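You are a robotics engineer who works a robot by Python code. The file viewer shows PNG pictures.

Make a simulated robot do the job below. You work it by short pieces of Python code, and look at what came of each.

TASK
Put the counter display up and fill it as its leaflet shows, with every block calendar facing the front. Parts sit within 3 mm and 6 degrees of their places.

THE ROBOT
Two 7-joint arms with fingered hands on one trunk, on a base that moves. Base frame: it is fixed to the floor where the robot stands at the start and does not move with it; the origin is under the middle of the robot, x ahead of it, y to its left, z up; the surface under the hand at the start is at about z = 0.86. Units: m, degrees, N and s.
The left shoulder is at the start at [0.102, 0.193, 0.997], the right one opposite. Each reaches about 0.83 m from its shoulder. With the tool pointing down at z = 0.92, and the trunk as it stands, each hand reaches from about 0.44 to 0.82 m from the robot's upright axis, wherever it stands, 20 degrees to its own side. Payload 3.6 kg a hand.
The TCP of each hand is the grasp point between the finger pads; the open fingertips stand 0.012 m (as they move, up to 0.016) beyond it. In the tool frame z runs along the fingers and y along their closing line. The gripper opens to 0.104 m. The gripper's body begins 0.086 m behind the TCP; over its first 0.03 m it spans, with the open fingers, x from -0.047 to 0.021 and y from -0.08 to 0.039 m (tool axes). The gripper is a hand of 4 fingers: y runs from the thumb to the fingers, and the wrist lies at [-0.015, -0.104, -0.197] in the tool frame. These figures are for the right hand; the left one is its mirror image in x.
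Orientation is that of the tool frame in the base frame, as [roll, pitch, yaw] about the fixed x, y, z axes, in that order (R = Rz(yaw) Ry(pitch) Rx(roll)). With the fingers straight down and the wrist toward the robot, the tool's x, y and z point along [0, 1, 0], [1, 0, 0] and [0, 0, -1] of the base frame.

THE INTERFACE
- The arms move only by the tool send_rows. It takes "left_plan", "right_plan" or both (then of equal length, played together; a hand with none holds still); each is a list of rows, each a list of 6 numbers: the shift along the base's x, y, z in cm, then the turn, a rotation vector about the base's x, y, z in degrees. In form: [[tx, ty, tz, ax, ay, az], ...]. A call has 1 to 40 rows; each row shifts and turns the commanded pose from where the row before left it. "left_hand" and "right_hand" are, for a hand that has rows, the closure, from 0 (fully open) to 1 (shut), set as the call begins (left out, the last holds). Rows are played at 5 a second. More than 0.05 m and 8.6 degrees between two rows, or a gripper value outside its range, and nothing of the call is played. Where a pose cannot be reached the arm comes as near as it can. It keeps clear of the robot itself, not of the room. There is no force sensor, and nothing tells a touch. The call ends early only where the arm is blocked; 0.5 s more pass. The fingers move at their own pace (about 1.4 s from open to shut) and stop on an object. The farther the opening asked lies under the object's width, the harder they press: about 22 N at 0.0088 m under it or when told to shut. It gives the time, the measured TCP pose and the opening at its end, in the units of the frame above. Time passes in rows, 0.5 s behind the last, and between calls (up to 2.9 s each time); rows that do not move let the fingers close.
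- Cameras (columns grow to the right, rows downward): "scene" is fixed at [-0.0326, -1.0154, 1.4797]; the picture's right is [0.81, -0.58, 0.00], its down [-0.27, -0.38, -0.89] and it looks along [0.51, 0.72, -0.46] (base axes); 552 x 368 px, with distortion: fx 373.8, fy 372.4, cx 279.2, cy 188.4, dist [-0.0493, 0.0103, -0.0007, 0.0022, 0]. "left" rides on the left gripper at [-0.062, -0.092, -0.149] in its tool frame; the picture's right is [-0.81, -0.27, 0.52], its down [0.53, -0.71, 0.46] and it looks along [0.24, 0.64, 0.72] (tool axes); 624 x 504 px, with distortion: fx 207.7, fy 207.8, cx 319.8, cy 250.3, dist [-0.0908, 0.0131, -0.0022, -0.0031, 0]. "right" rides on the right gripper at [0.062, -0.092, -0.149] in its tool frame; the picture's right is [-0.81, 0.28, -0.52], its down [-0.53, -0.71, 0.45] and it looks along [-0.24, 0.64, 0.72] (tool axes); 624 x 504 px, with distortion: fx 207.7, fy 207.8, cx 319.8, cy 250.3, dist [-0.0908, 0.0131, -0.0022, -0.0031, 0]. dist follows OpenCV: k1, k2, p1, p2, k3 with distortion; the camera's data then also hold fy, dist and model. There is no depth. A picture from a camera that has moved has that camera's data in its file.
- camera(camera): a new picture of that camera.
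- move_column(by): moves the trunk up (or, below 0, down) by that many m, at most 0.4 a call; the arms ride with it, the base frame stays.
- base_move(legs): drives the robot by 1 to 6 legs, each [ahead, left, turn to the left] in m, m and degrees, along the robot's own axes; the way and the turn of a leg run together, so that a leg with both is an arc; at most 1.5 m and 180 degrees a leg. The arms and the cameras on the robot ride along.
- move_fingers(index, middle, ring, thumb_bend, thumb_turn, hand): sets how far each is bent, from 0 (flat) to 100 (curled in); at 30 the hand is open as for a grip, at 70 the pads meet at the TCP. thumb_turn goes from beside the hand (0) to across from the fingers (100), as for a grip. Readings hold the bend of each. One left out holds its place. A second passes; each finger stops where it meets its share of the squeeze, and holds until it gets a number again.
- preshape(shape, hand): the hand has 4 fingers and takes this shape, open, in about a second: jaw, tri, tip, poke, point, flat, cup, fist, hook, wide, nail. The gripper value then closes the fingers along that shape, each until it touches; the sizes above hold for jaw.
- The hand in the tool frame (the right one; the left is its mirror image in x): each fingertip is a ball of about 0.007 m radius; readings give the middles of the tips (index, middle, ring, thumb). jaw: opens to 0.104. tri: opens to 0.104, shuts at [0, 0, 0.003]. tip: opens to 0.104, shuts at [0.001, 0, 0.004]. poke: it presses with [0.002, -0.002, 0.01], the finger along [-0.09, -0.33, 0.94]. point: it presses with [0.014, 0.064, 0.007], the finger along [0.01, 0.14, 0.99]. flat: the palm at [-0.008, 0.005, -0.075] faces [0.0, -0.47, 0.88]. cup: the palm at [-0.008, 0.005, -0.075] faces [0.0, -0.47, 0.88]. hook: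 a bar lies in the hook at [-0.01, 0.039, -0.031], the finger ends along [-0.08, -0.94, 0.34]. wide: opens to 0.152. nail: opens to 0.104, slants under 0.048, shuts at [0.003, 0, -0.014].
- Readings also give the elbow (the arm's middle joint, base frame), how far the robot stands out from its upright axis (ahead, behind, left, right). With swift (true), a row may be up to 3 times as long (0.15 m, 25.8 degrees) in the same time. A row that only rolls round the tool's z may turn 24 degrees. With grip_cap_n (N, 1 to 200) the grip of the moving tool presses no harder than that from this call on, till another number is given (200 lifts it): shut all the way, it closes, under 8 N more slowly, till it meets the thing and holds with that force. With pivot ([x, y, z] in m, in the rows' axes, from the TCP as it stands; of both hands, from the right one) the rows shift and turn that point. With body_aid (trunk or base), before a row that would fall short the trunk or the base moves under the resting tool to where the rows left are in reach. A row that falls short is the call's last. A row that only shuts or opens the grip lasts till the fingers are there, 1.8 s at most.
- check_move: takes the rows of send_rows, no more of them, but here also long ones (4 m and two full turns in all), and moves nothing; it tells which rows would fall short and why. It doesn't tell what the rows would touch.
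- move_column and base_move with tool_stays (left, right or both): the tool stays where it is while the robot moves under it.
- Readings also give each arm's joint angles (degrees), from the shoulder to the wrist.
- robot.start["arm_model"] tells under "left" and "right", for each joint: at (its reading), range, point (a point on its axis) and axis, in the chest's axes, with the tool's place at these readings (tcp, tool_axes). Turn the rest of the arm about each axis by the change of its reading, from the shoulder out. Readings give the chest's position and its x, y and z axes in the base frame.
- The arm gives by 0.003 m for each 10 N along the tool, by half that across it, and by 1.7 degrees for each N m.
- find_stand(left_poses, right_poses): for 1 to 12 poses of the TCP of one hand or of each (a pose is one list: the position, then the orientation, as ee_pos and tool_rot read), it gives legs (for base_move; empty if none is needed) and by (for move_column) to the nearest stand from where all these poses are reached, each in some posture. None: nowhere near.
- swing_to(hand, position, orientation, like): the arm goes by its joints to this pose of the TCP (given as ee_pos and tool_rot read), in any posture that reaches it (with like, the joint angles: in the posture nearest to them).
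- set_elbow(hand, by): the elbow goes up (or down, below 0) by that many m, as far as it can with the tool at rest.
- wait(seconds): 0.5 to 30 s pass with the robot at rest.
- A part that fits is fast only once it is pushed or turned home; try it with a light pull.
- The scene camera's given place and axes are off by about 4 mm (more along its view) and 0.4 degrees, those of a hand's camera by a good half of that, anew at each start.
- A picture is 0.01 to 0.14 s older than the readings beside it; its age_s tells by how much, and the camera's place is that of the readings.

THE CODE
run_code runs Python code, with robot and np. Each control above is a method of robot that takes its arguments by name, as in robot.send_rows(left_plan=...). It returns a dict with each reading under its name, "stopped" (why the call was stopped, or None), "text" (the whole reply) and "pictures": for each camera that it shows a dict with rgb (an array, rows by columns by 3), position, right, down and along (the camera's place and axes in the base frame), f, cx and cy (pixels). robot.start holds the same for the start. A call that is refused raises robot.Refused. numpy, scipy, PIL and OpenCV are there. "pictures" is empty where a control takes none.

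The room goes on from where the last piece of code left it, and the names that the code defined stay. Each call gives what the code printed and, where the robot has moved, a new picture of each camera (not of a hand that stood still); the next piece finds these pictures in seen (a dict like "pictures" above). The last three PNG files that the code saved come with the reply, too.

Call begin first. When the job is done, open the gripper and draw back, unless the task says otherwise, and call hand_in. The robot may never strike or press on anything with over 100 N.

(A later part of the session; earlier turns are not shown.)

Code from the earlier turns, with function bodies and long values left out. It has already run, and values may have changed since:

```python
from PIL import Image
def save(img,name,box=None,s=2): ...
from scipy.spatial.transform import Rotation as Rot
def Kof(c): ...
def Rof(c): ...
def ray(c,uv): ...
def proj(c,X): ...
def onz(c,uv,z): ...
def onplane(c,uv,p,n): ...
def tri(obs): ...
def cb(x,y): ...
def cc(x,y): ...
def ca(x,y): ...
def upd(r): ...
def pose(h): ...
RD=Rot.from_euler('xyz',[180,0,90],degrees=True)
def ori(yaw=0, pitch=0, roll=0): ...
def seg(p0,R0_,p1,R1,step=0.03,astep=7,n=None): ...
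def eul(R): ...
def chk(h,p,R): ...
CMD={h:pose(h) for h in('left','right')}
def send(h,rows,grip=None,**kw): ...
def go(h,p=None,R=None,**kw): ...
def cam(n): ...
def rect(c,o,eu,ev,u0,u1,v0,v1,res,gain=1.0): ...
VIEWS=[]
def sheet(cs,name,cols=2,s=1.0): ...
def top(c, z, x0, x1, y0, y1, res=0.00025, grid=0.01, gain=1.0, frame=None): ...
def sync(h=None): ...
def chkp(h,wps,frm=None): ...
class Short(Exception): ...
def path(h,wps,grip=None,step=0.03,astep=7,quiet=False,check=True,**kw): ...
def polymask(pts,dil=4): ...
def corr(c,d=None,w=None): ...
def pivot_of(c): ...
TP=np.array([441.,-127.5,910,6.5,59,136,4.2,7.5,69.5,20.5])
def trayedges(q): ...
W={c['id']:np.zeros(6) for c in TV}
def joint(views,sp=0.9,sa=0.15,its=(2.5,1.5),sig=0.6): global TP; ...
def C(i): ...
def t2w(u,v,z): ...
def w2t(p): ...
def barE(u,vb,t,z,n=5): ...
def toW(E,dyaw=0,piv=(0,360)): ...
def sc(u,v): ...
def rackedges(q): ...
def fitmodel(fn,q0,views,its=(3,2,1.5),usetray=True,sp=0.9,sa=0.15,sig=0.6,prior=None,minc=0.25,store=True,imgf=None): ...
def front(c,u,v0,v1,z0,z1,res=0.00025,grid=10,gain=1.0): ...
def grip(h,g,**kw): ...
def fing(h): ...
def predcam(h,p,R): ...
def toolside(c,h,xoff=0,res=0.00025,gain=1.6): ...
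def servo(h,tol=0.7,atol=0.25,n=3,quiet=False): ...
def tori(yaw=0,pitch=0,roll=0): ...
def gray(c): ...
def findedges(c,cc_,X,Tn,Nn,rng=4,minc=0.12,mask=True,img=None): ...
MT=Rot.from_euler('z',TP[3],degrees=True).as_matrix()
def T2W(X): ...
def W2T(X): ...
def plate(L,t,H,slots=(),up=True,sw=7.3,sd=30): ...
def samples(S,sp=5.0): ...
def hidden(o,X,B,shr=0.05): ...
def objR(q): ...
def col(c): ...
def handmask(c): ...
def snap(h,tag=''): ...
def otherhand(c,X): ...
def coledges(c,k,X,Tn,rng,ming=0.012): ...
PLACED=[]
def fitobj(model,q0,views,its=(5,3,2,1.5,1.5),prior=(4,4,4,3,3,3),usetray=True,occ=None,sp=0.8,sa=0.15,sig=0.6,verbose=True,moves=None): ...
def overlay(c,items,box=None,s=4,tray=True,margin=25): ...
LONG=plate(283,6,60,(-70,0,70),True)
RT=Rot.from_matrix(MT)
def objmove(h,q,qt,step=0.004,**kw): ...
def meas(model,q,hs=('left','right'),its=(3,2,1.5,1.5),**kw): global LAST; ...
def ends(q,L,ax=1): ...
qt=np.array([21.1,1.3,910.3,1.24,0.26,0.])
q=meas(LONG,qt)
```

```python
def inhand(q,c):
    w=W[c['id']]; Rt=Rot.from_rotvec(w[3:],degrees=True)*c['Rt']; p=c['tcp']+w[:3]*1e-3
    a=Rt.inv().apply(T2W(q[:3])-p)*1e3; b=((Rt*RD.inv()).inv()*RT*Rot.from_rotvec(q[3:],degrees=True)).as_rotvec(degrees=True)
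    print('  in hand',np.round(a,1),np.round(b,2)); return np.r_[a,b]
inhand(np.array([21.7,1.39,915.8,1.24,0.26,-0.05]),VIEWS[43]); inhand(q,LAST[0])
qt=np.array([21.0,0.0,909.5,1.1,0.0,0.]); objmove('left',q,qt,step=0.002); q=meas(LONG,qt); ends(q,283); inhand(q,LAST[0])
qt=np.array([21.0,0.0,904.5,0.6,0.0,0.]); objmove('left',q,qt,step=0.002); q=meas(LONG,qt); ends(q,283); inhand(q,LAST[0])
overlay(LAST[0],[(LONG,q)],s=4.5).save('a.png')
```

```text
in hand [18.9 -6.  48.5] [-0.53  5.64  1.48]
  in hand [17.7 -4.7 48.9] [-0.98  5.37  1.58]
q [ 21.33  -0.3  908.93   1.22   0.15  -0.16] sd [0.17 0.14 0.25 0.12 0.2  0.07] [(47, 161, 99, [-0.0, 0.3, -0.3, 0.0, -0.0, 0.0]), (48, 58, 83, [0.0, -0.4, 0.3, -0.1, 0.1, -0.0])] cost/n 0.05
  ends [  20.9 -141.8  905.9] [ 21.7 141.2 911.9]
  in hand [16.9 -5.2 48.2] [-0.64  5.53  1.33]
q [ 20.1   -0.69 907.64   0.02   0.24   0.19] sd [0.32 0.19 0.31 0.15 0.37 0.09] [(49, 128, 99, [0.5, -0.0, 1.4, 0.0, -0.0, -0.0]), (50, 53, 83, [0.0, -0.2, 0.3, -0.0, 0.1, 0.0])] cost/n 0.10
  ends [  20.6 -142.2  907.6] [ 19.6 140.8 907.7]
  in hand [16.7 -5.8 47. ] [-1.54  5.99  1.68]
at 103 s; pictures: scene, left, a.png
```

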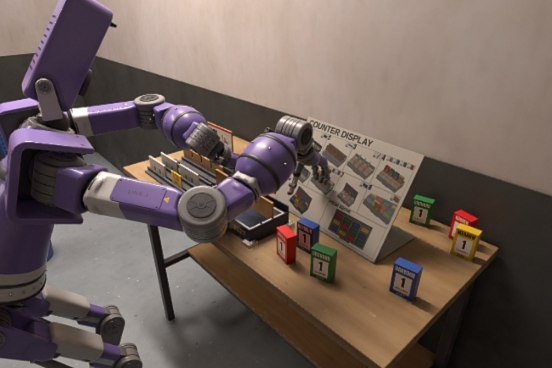

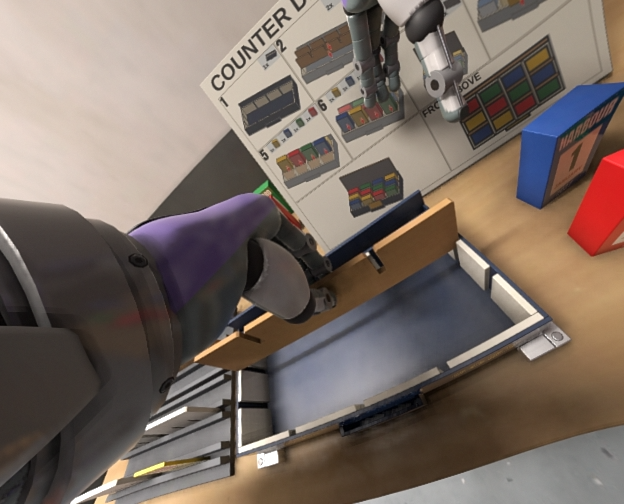

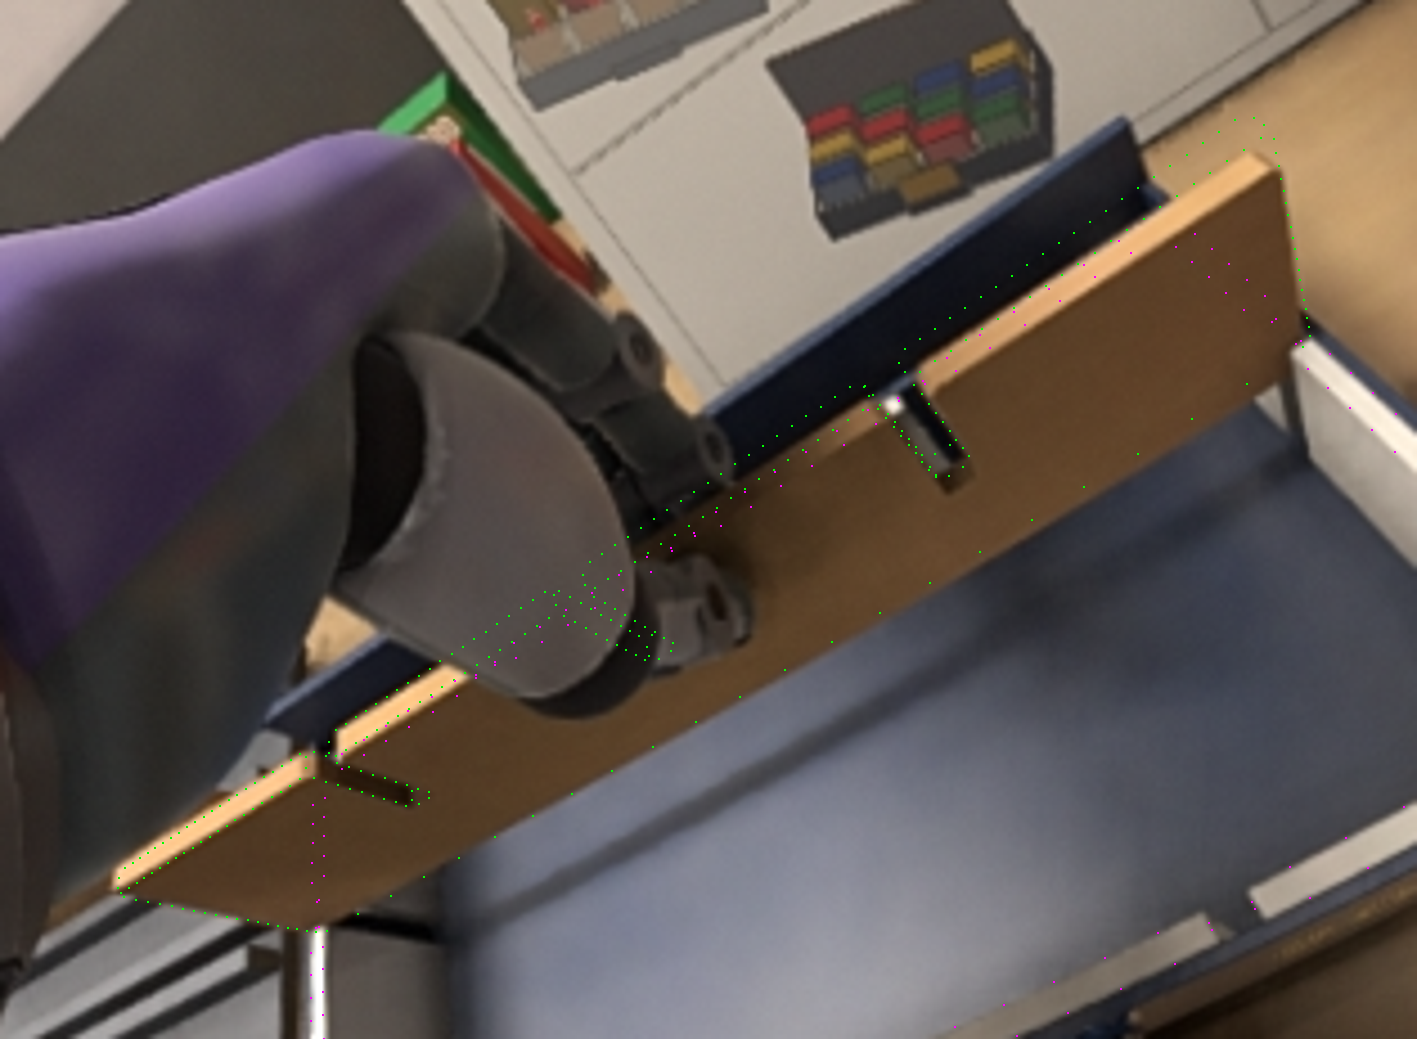

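```python
def multifit(model,qs,views,**kw):
    best=None; w0={c['id']:W.get(c['id'],np.zeros(6)).copy() for c in views}
    for q0 in qs:
        for c in views: W[c['id']]=w0[c['id']].copy()
        q=fitobj(model,q0,views,verbose=False,**kw); s=score(model,q,views)
        if best is None or s>best[0]: best=(s,q,{c['id']:W[c['id']].copy() for c in views})
    W.update(best[2]); print('best',np.round(best[1],2),'score',round(best[0],2)); return best[1]
def score(model,q,views):
    B,E,_=model; M=objR(q); n=m=0; OB=np.array(PLACED).reshape(-1,2,3)
    for c in views:
        k=C(c); ot=W2T(k['position']); Xt=E[:,:3]@M.T+q[:3]; Xw=T2W(Xt)
        vis=np.where(~hidden((ot-q[:3])@M,E[:,:3],B)&~hidden(ot,Xt,OB)&~otherhand(c,Xw))[0]
        i,uv,nn=coledges(c,k,Xw[vis],E[vis,3:]@M.T@MT.T,1.5)
        e=((proj(k,Xw[vis][i])-uv)*nn).sum(1) if len(i) else np.zeros(0); n+=np.exp(-0.5*(e/0.5)**2).sum()
    return n
q=multifit(LONG,[np.array([21,0,z,rx,0,0.]) for z,rx in((905,2),(905,2.6),(904.5,0.6),(906,1.4))],LAST,its=(4,3,2,1.5)); ends(q,283); inhand(q,LAST[0])
overlay(LAST[0],[(LONG,q)],s=4.5).save('a.png')
Image.fromarray(np.hstack([top(C(LAST[0]),0.9103,0.0,0.045,0.12,0.16,res=0.00006,grid=0.005,frame=(TP[0]*1e-3,TP[1]*1e-3,TP[3]),gain=1.3),top(C(LAST[1]),0.9103,0.0,0.045,-0.16,-0.12,res=0.00006,grid=0.005,frame=(TP[0]*1e-3,TP[1]*1e-3,TP[3]),gain=1.3)])).save('b.png')
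```

```text
best [ 20.49   1.03 904.78   2.08  -0.15   0.14] score 186.15
  ends [  20.8 -140.4  899.6] [ 20.1 142.4 909.9]
  in hand [18.3 -5.7 49.9] [0.52 5.59 1.53]
at 103 s; pictures: a.png, b.png
```

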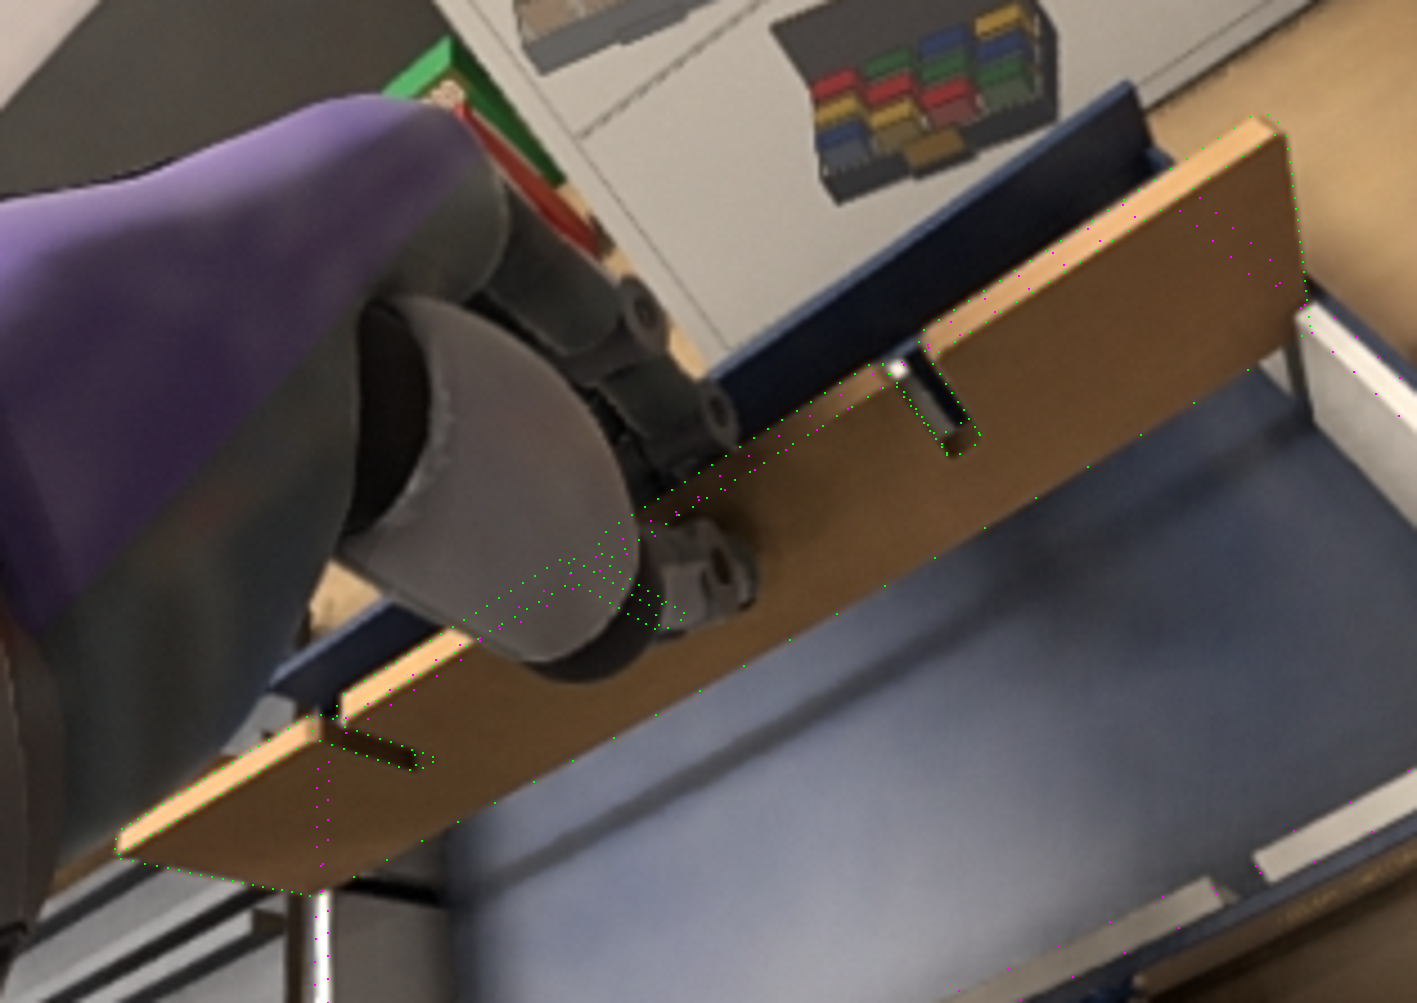

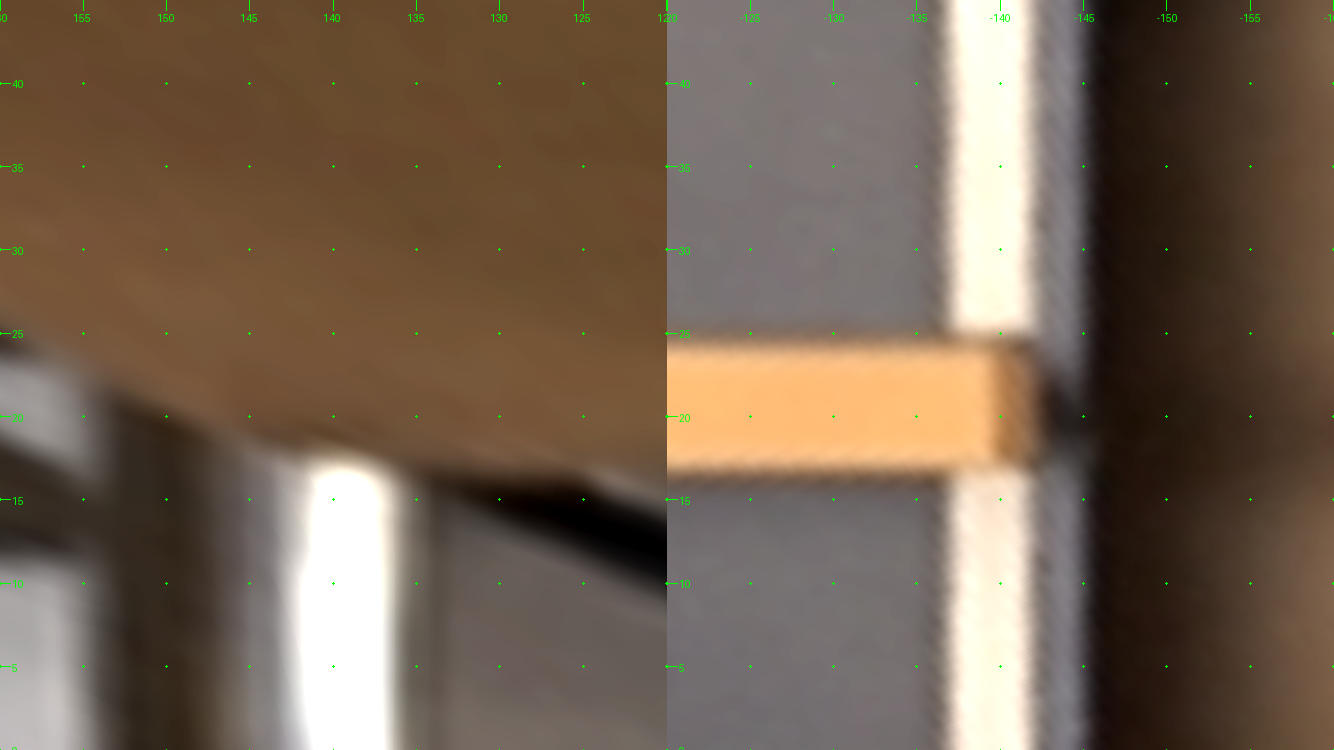

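```python
def nudge(h,du=0,dv=0,dz=0,rx=0,ry=0,rz=0,about=None,step=0.002,**kw):
    p,R=CMD[h]; Q=RT*Rot.from_rotvec([rx,ry,rz],degrees=True)*RT.inv(); a=p if about is None else T2W(about)
    kw.setdefault('quiet',True); return go(h,a+Q.apply(p-a)+MT@np.array([du,dv,dz])*1e-3,Q*R,step=step,**kw)
def mm(model,qs,hs=('left','right'),**kw):
    global LAST
    LAST=[snap(h,'ins') for h in hs]; return multifit(model,qs,LAST,its=(4,3,2,1.5),**kw)
nudge('left',du=0.4,dv=-1.8,rz=-0.2)
q=mm(LONG,[np.array([21,0,905,rx,0,0.]) for rx in(2,1.2,0.4)]); ends(q,283); inhand(q,LAST[0])
overlay(LAST[0],[(LONG,q)],s=4.5).save('a.png')
```

```text
best [ 20.97  -0.35 904.24   1.89  -0.2   -0.04] score 188.59
  ends [  20.9 -141.8  899.6] [ 21.1 141.1 908.9]
  in hand [18.5 -5.9 48.6] [0.34 5.59 1.25]
at 103 s; pictures: scene, a.png
```

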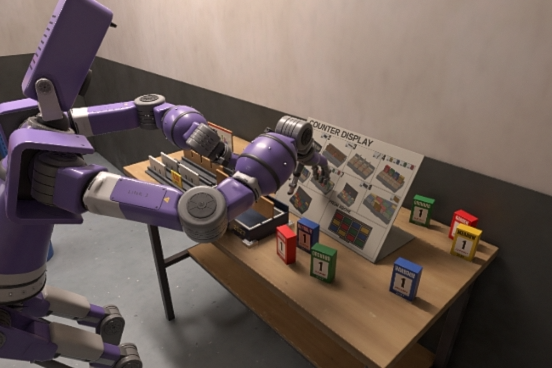

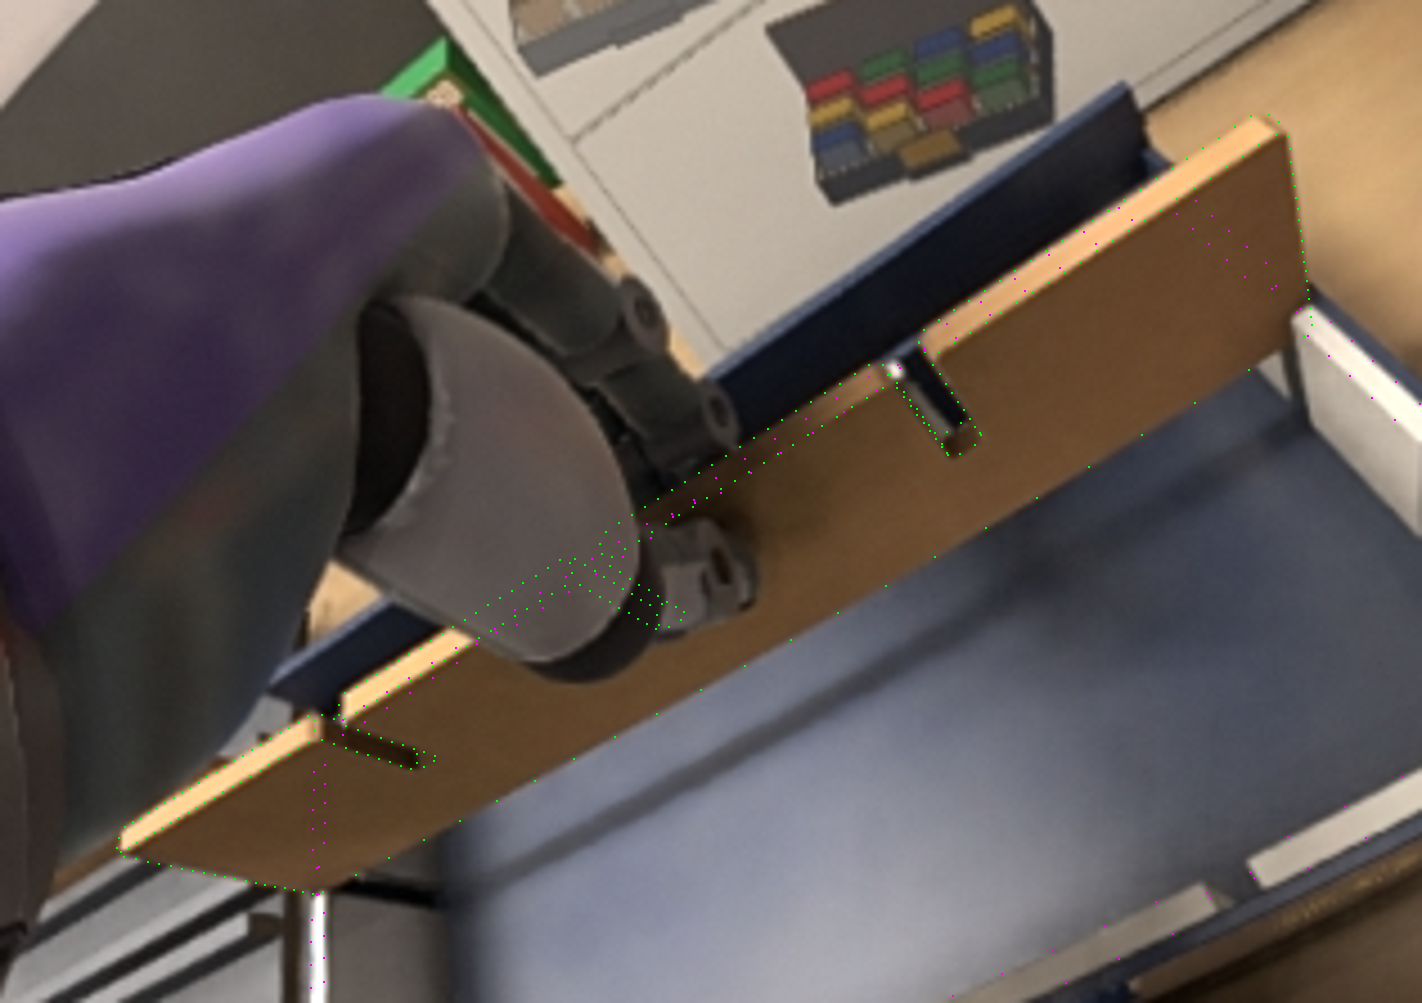

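```python
nudge('left',rx=-1.4,about=[21,-141.5,910],step=0.0015)
q=mm(LONG,[np.array([21,0,z,rx,0,0.]) for z,rx in((901,0.5),(902,1.5),(901,3.4))]); ends(q,283); inhand(q,LAST[0])
overlay(LAST[0],[(LONG,q)],s=4.5).save('a.png')
```

```text
best [ 20.99  -0.43 901.59   0.3   -0.04  -0.03] score 182.52
  ends [  20.9 -141.9  900.9] [ 21.1 141.1 902.3]
  in hand [18.  -5.7 48.9] [0.05 5.48 1.37]
at 104 s; pictures: scene, a.png
```

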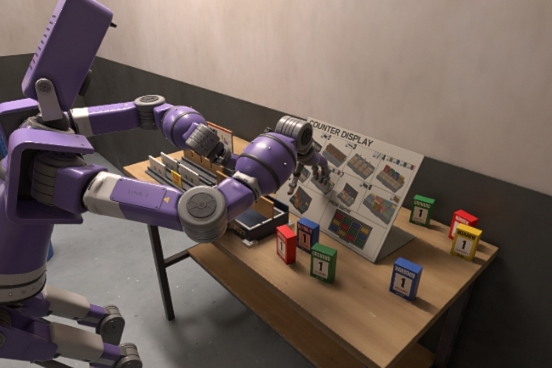

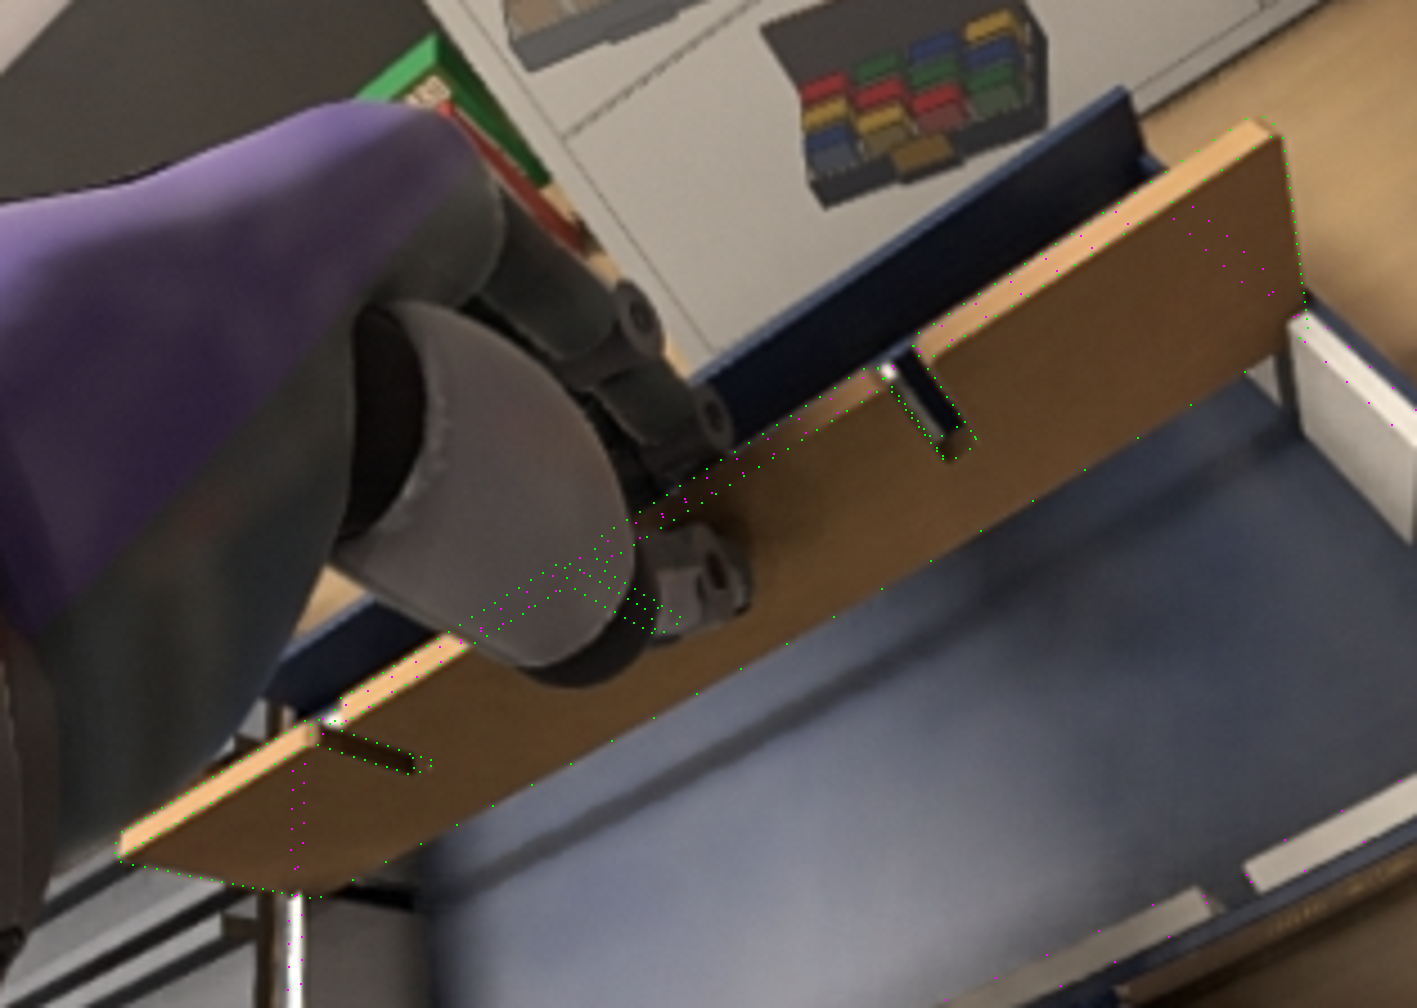

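```python
qt=np.array([21,0,884,0,0,0.]); objmove('left',q,qt,step=0.003); q=mm(LONG,[qt,qt+[0,0,3,0,0,0]]); ends(q,283); inhand(q,LAST[0])
if abs(q[2]-884)<2 and abs(q[3])<0.6:
    qt=np.array([21,0,866,0,0,0.]); objmove('left',q,qt,step=0.003); q=mm(LONG,[qt,qt+[0,0,3,0,0,0]]); ends(q,283); inhand(q,LAST[0])
overlay(LAST[0],[(LONG,q)],s=4.5).save('a.png')
Image.fromarray(front(C(VIEWS[8]),60,-150,150,850,940)).save('b.png')
```

```text
best [ 21.49  -0.73 884.01  -2.9   -0.23  -0.19] score 190.55
  ends [  21.  -142.   891.2] [ 22.  140.6 876.8]
  in hand [17.3 -3.6 49.9] [-2.45  5.24  1.23]
at 106 s; pictures: scene, left, a.png, b.png
```

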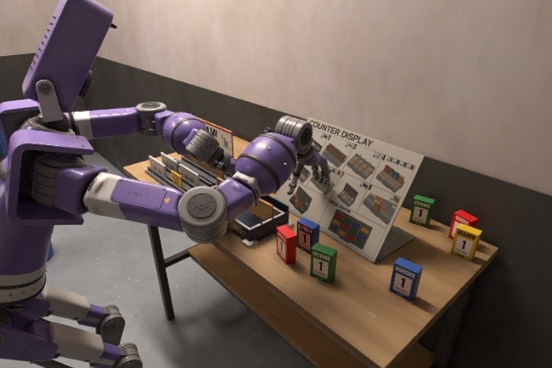

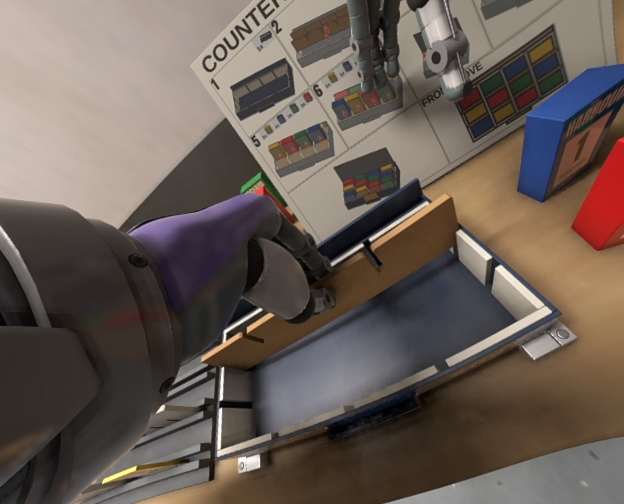

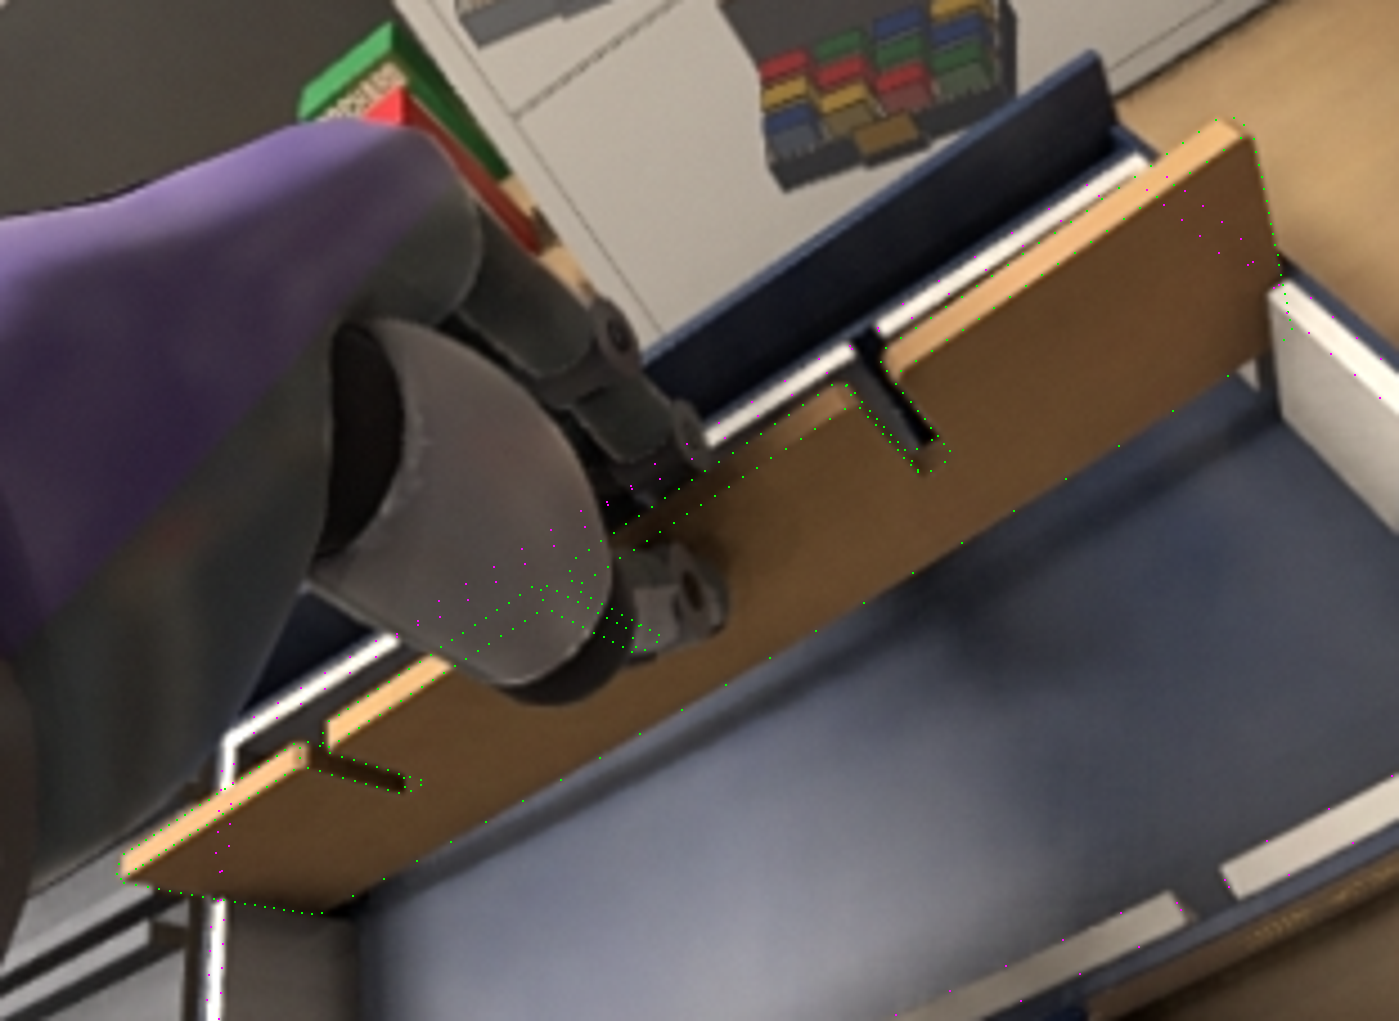

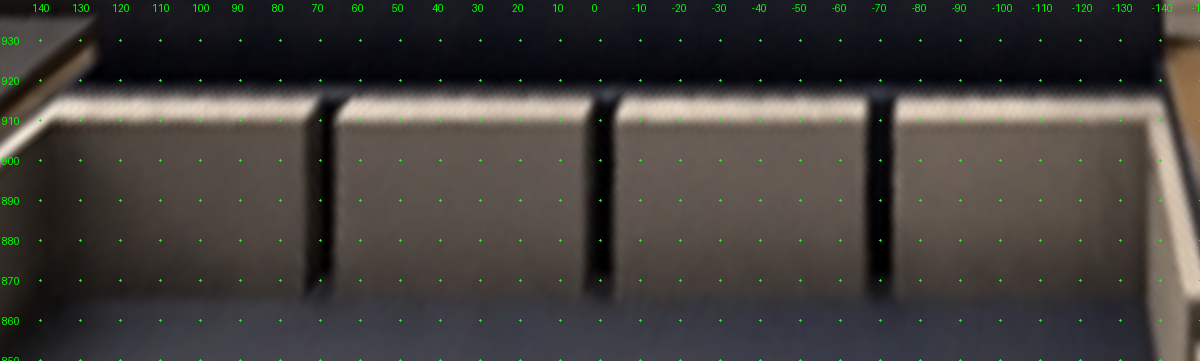

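```python
nudge('left',rx=2.9,dv=0.6,about=[21,-141.5,891],step=0.002)
q=mm(LONG,[np.array([21,0,z,rx,0,0.]) for z,rx in((891,0),(891,-1.5))]); ends(q,283); inhand(q,LAST[0])
```

```text
best [ 21.42  -0.6  889.52  -0.42   0.05  -0.12] score 181.11
  ends [  21.1 -142.1  890.6] [ 21.7 140.9 888.5]
  in hand [17.9 -6.8 50. ] [-2.81  5.57  1.21]
at 107 s; pictures: scene, left
```

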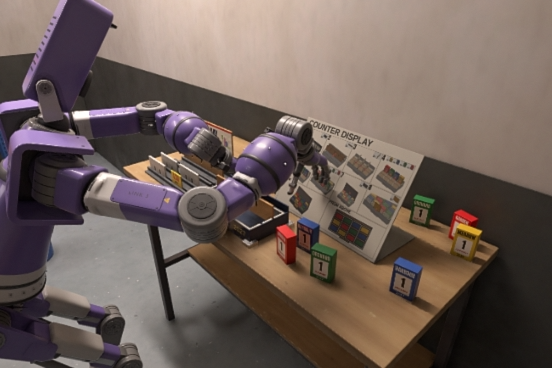

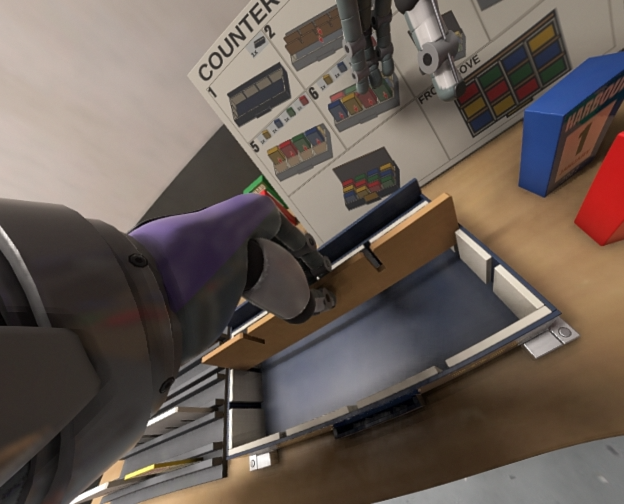

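```python
nudge('left',dv=0.8,du=-0.3)
for z in(883,877,871,865.5):
    qt=np.array([21,0,z,0,0,0.]); q_=q.copy()
    if z==883: q_[1]=0; q_[0]=21
    objmove('left',q_,qt,step=0.002); q=mm(LONG,[qt,qt+[0,0,0,-1.5,0,0],qt+[0,0,0,1.5,0,0]]); ends(q,283); inhand(q,LAST[0])
    if abs(q[3])>1.2 or abs(q[2]-z)>2.5: break
overlay(LAST[0],[(LONG,q)],s=4.5).save('a.png')
```

```text
best [ 21.37  -0.88 883.69  -2.67   0.28  -0.14] score 192.56
  ends [  21.  -142.2  890.3] [ 21.7 140.5 877.1]
  in hand [13.9 -6.2 50.6] [-5.47  5.8   1.27]
at 109 s; pictures: scene, left, a.png
```

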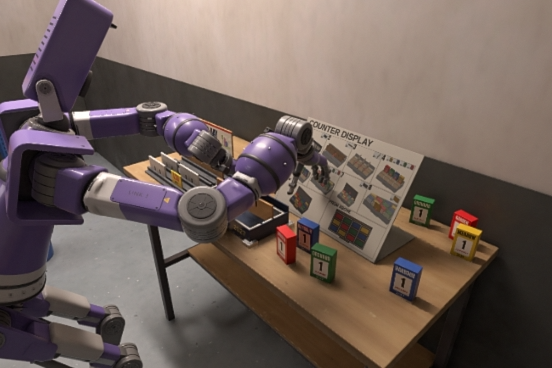

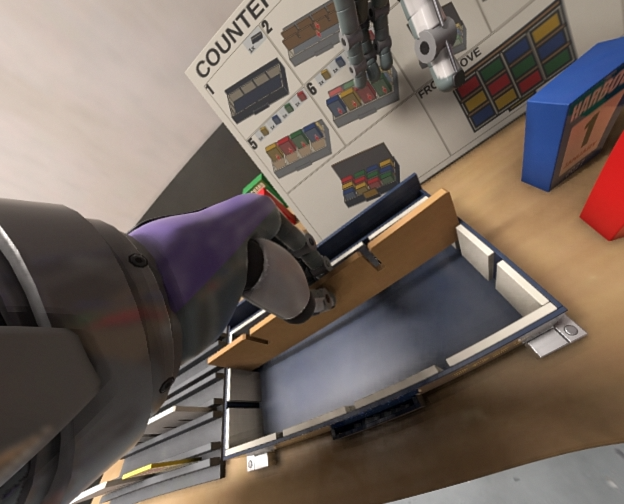

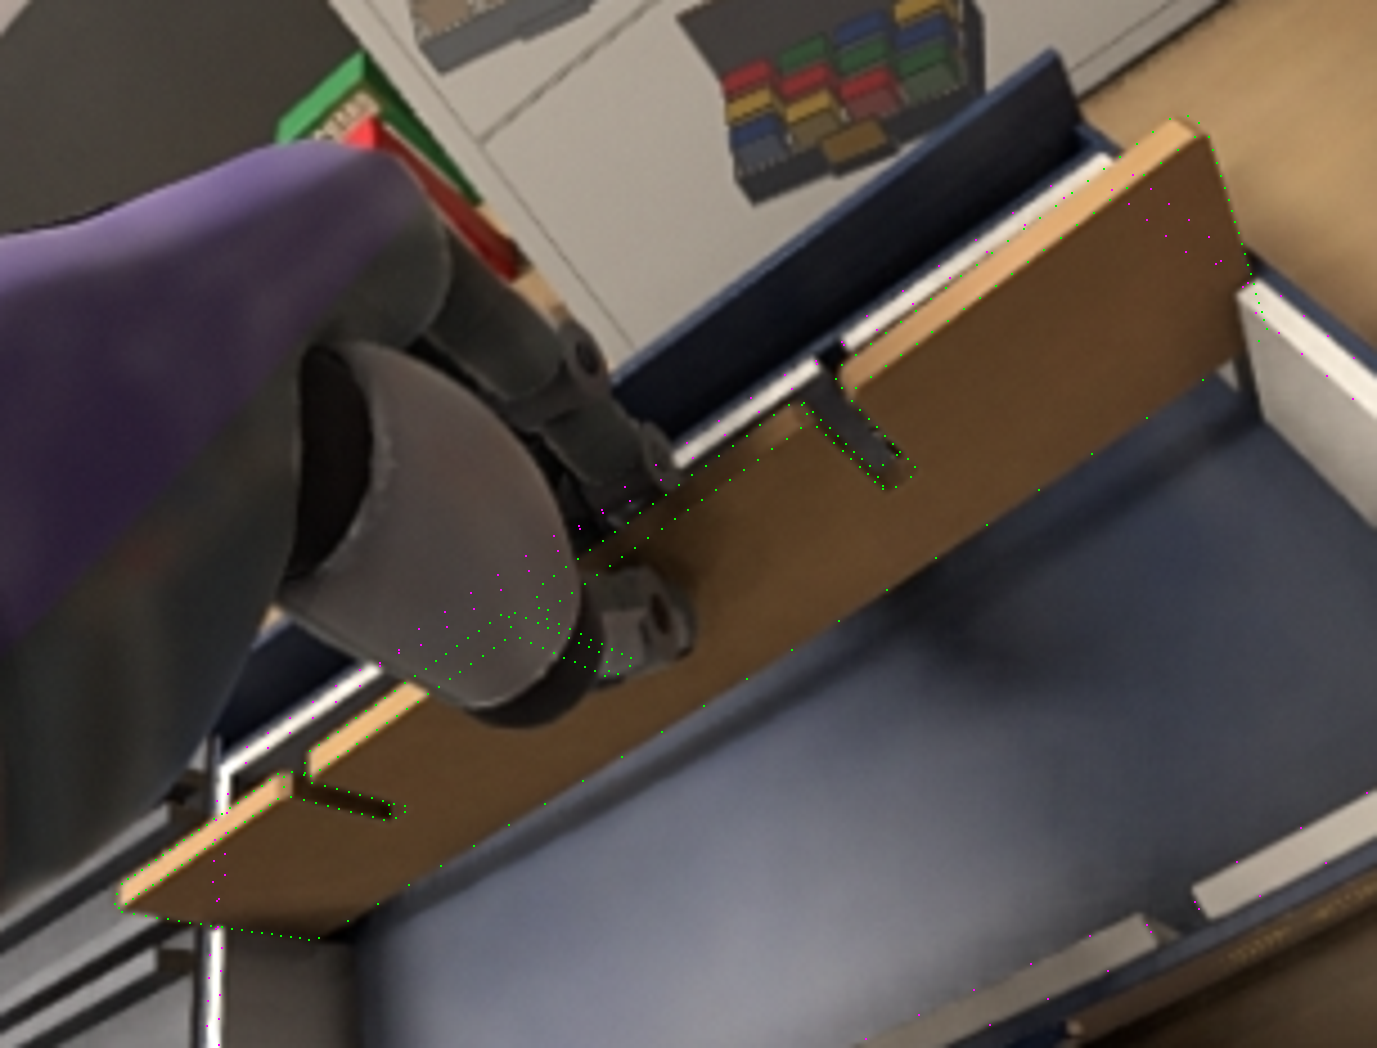

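```python
def mq(model,q,dr=1.5,hs=('left','right'),ax=3):
    d=np.zeros(6); d[ax]=dr
    q=mm(model,[q,q+d,q-d],hs); return q
nudge('left',rx=1.5,dv=1.5,about=[21,-141.5,890.3],step=0.002)
q=mq(LONG,np.array([21,0,887.4,-1.2,0,0])); ends(q,283); inhand(q,LAST[0])
nudge('left',rx=2.2,about=[21,141.5,884.5],step=0.002)
q=mq(LONG,np.array([21,0,882,1.0,0,0])); ends(q,283); inhand(q,LAST[0])
```

```text
best [ 21.02  -0.69 885.92  -1.32  -0.43   0.08] score 193.11
  ends [  21.2 -142.2  889.2] [ 20.8 140.8 882.7]
  in hand [15.5 -6.4 49.7] [-5.57  5.26  1.71]
best [ 21.07   0.5  880.93   2.11  -0.18  -0.09] score 198.35
  ends [  20.8 -140.9  875.7] [ 21.3 141.9 886.1]
  in hand [16.5 -4.9 51.8] [-4.53  5.22  1.17]
at 111 s; pictures: scene, left
```

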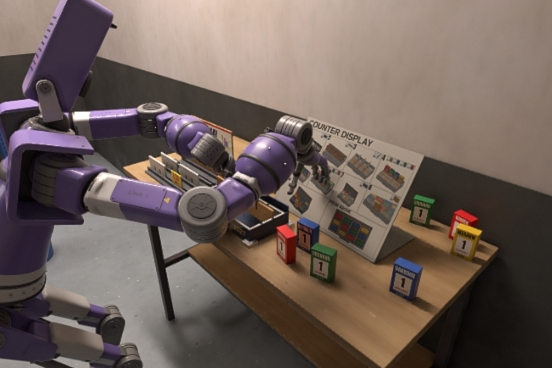

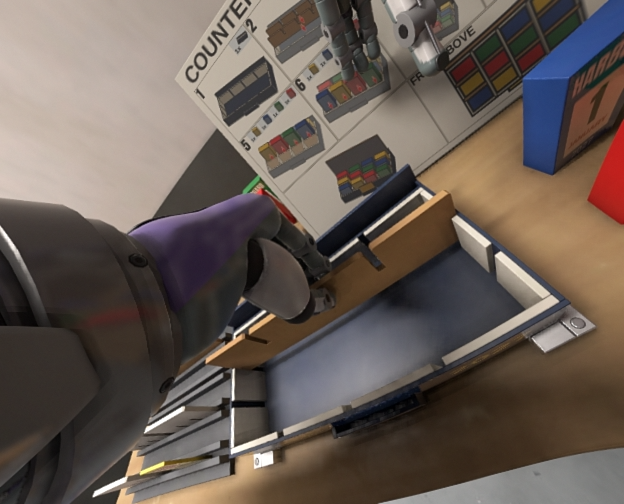

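```python
qt=np.array([21,-0.3,871.5,-1.4,0,0.]); objmove('left',q,qt,step=0.002); q=mq(LONG,qt); ends(q,283); inhand(q,LAST[0])
qt=np.array([21,0.2,866,0.2,0,0.]); objmove('left',q,qt,step=0.002); q=mq(LONG,qt); ends(q,283); inhand(q,LAST[0])
```

```text
best [ 20.98   0.28 872.09   1.29  -0.32   0.04] score 194.69
  ends [  21.1 -141.2  868.9] [ 20.9 141.7 875.3]
  in hand [18.5 -6.2 50.4] [-2.07  5.11  1.28]
best [ 20.9    0.14 865.99  -0.06   0.37   0.2 ] score 206.37
  ends [  21.4 -141.4  866.1] [ 20.4 141.6 865.8]
  in hand [17.1 -5.8 50.1] [-2.13  5.52  1.63]
at 113 s; pictures: scene, left
```

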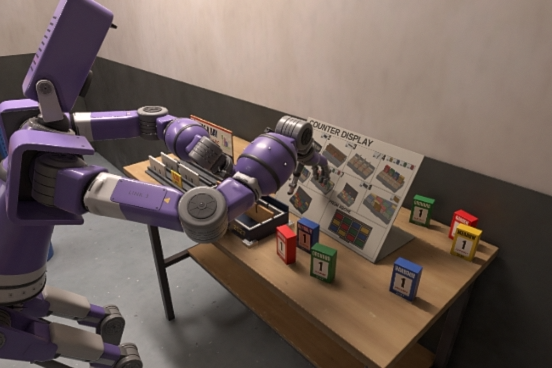

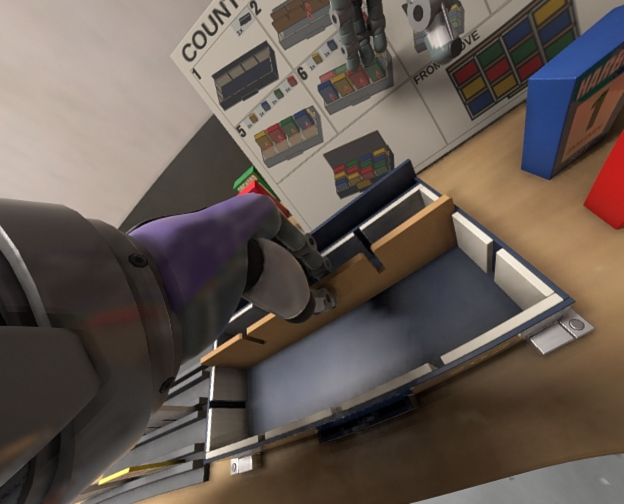

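```python
nudge('left',dz=-2.5); q=mq(LONG,np.array([21,0,864.5,0,0,0.])); ends(q,283); inhand(q,LAST[0])
grip('left',0.84); fing('left')
nudge('left',dz=45,step=0.012)
q=mq(LONG,q); ends(q,283)
overlay(LAST[0],[(LONG,q)],s=4.5).save('a.png')
```

```text
best [ 20.83   0.08 864.3    0.1   -0.16   0.05] score 187.66
  ends [  21.  -141.4  864.1] [ 20.7 141.6 864.5]
  in hand [17.2 -4.8 50.4] [-1.96  4.97  1.34]
left tri w 0.0164 [63.0, 64.0, 95.0, 64.0, 100.0] [[-0.0091, 0.0149, 0.0041], [0.0094, 0.016, 0.0041], [0.0259, -0.0069, -0.0558], [0.0001, -0.0172, 0.0032]]
best [ 20.79   0.01 863.9   -0.08  -0.14   0.  ] score 232.82
  ends [  20.8 -141.5  864.1] [ 20.8 141.5 863.7]
at 117 s; pictures: scene, left, a.png
```

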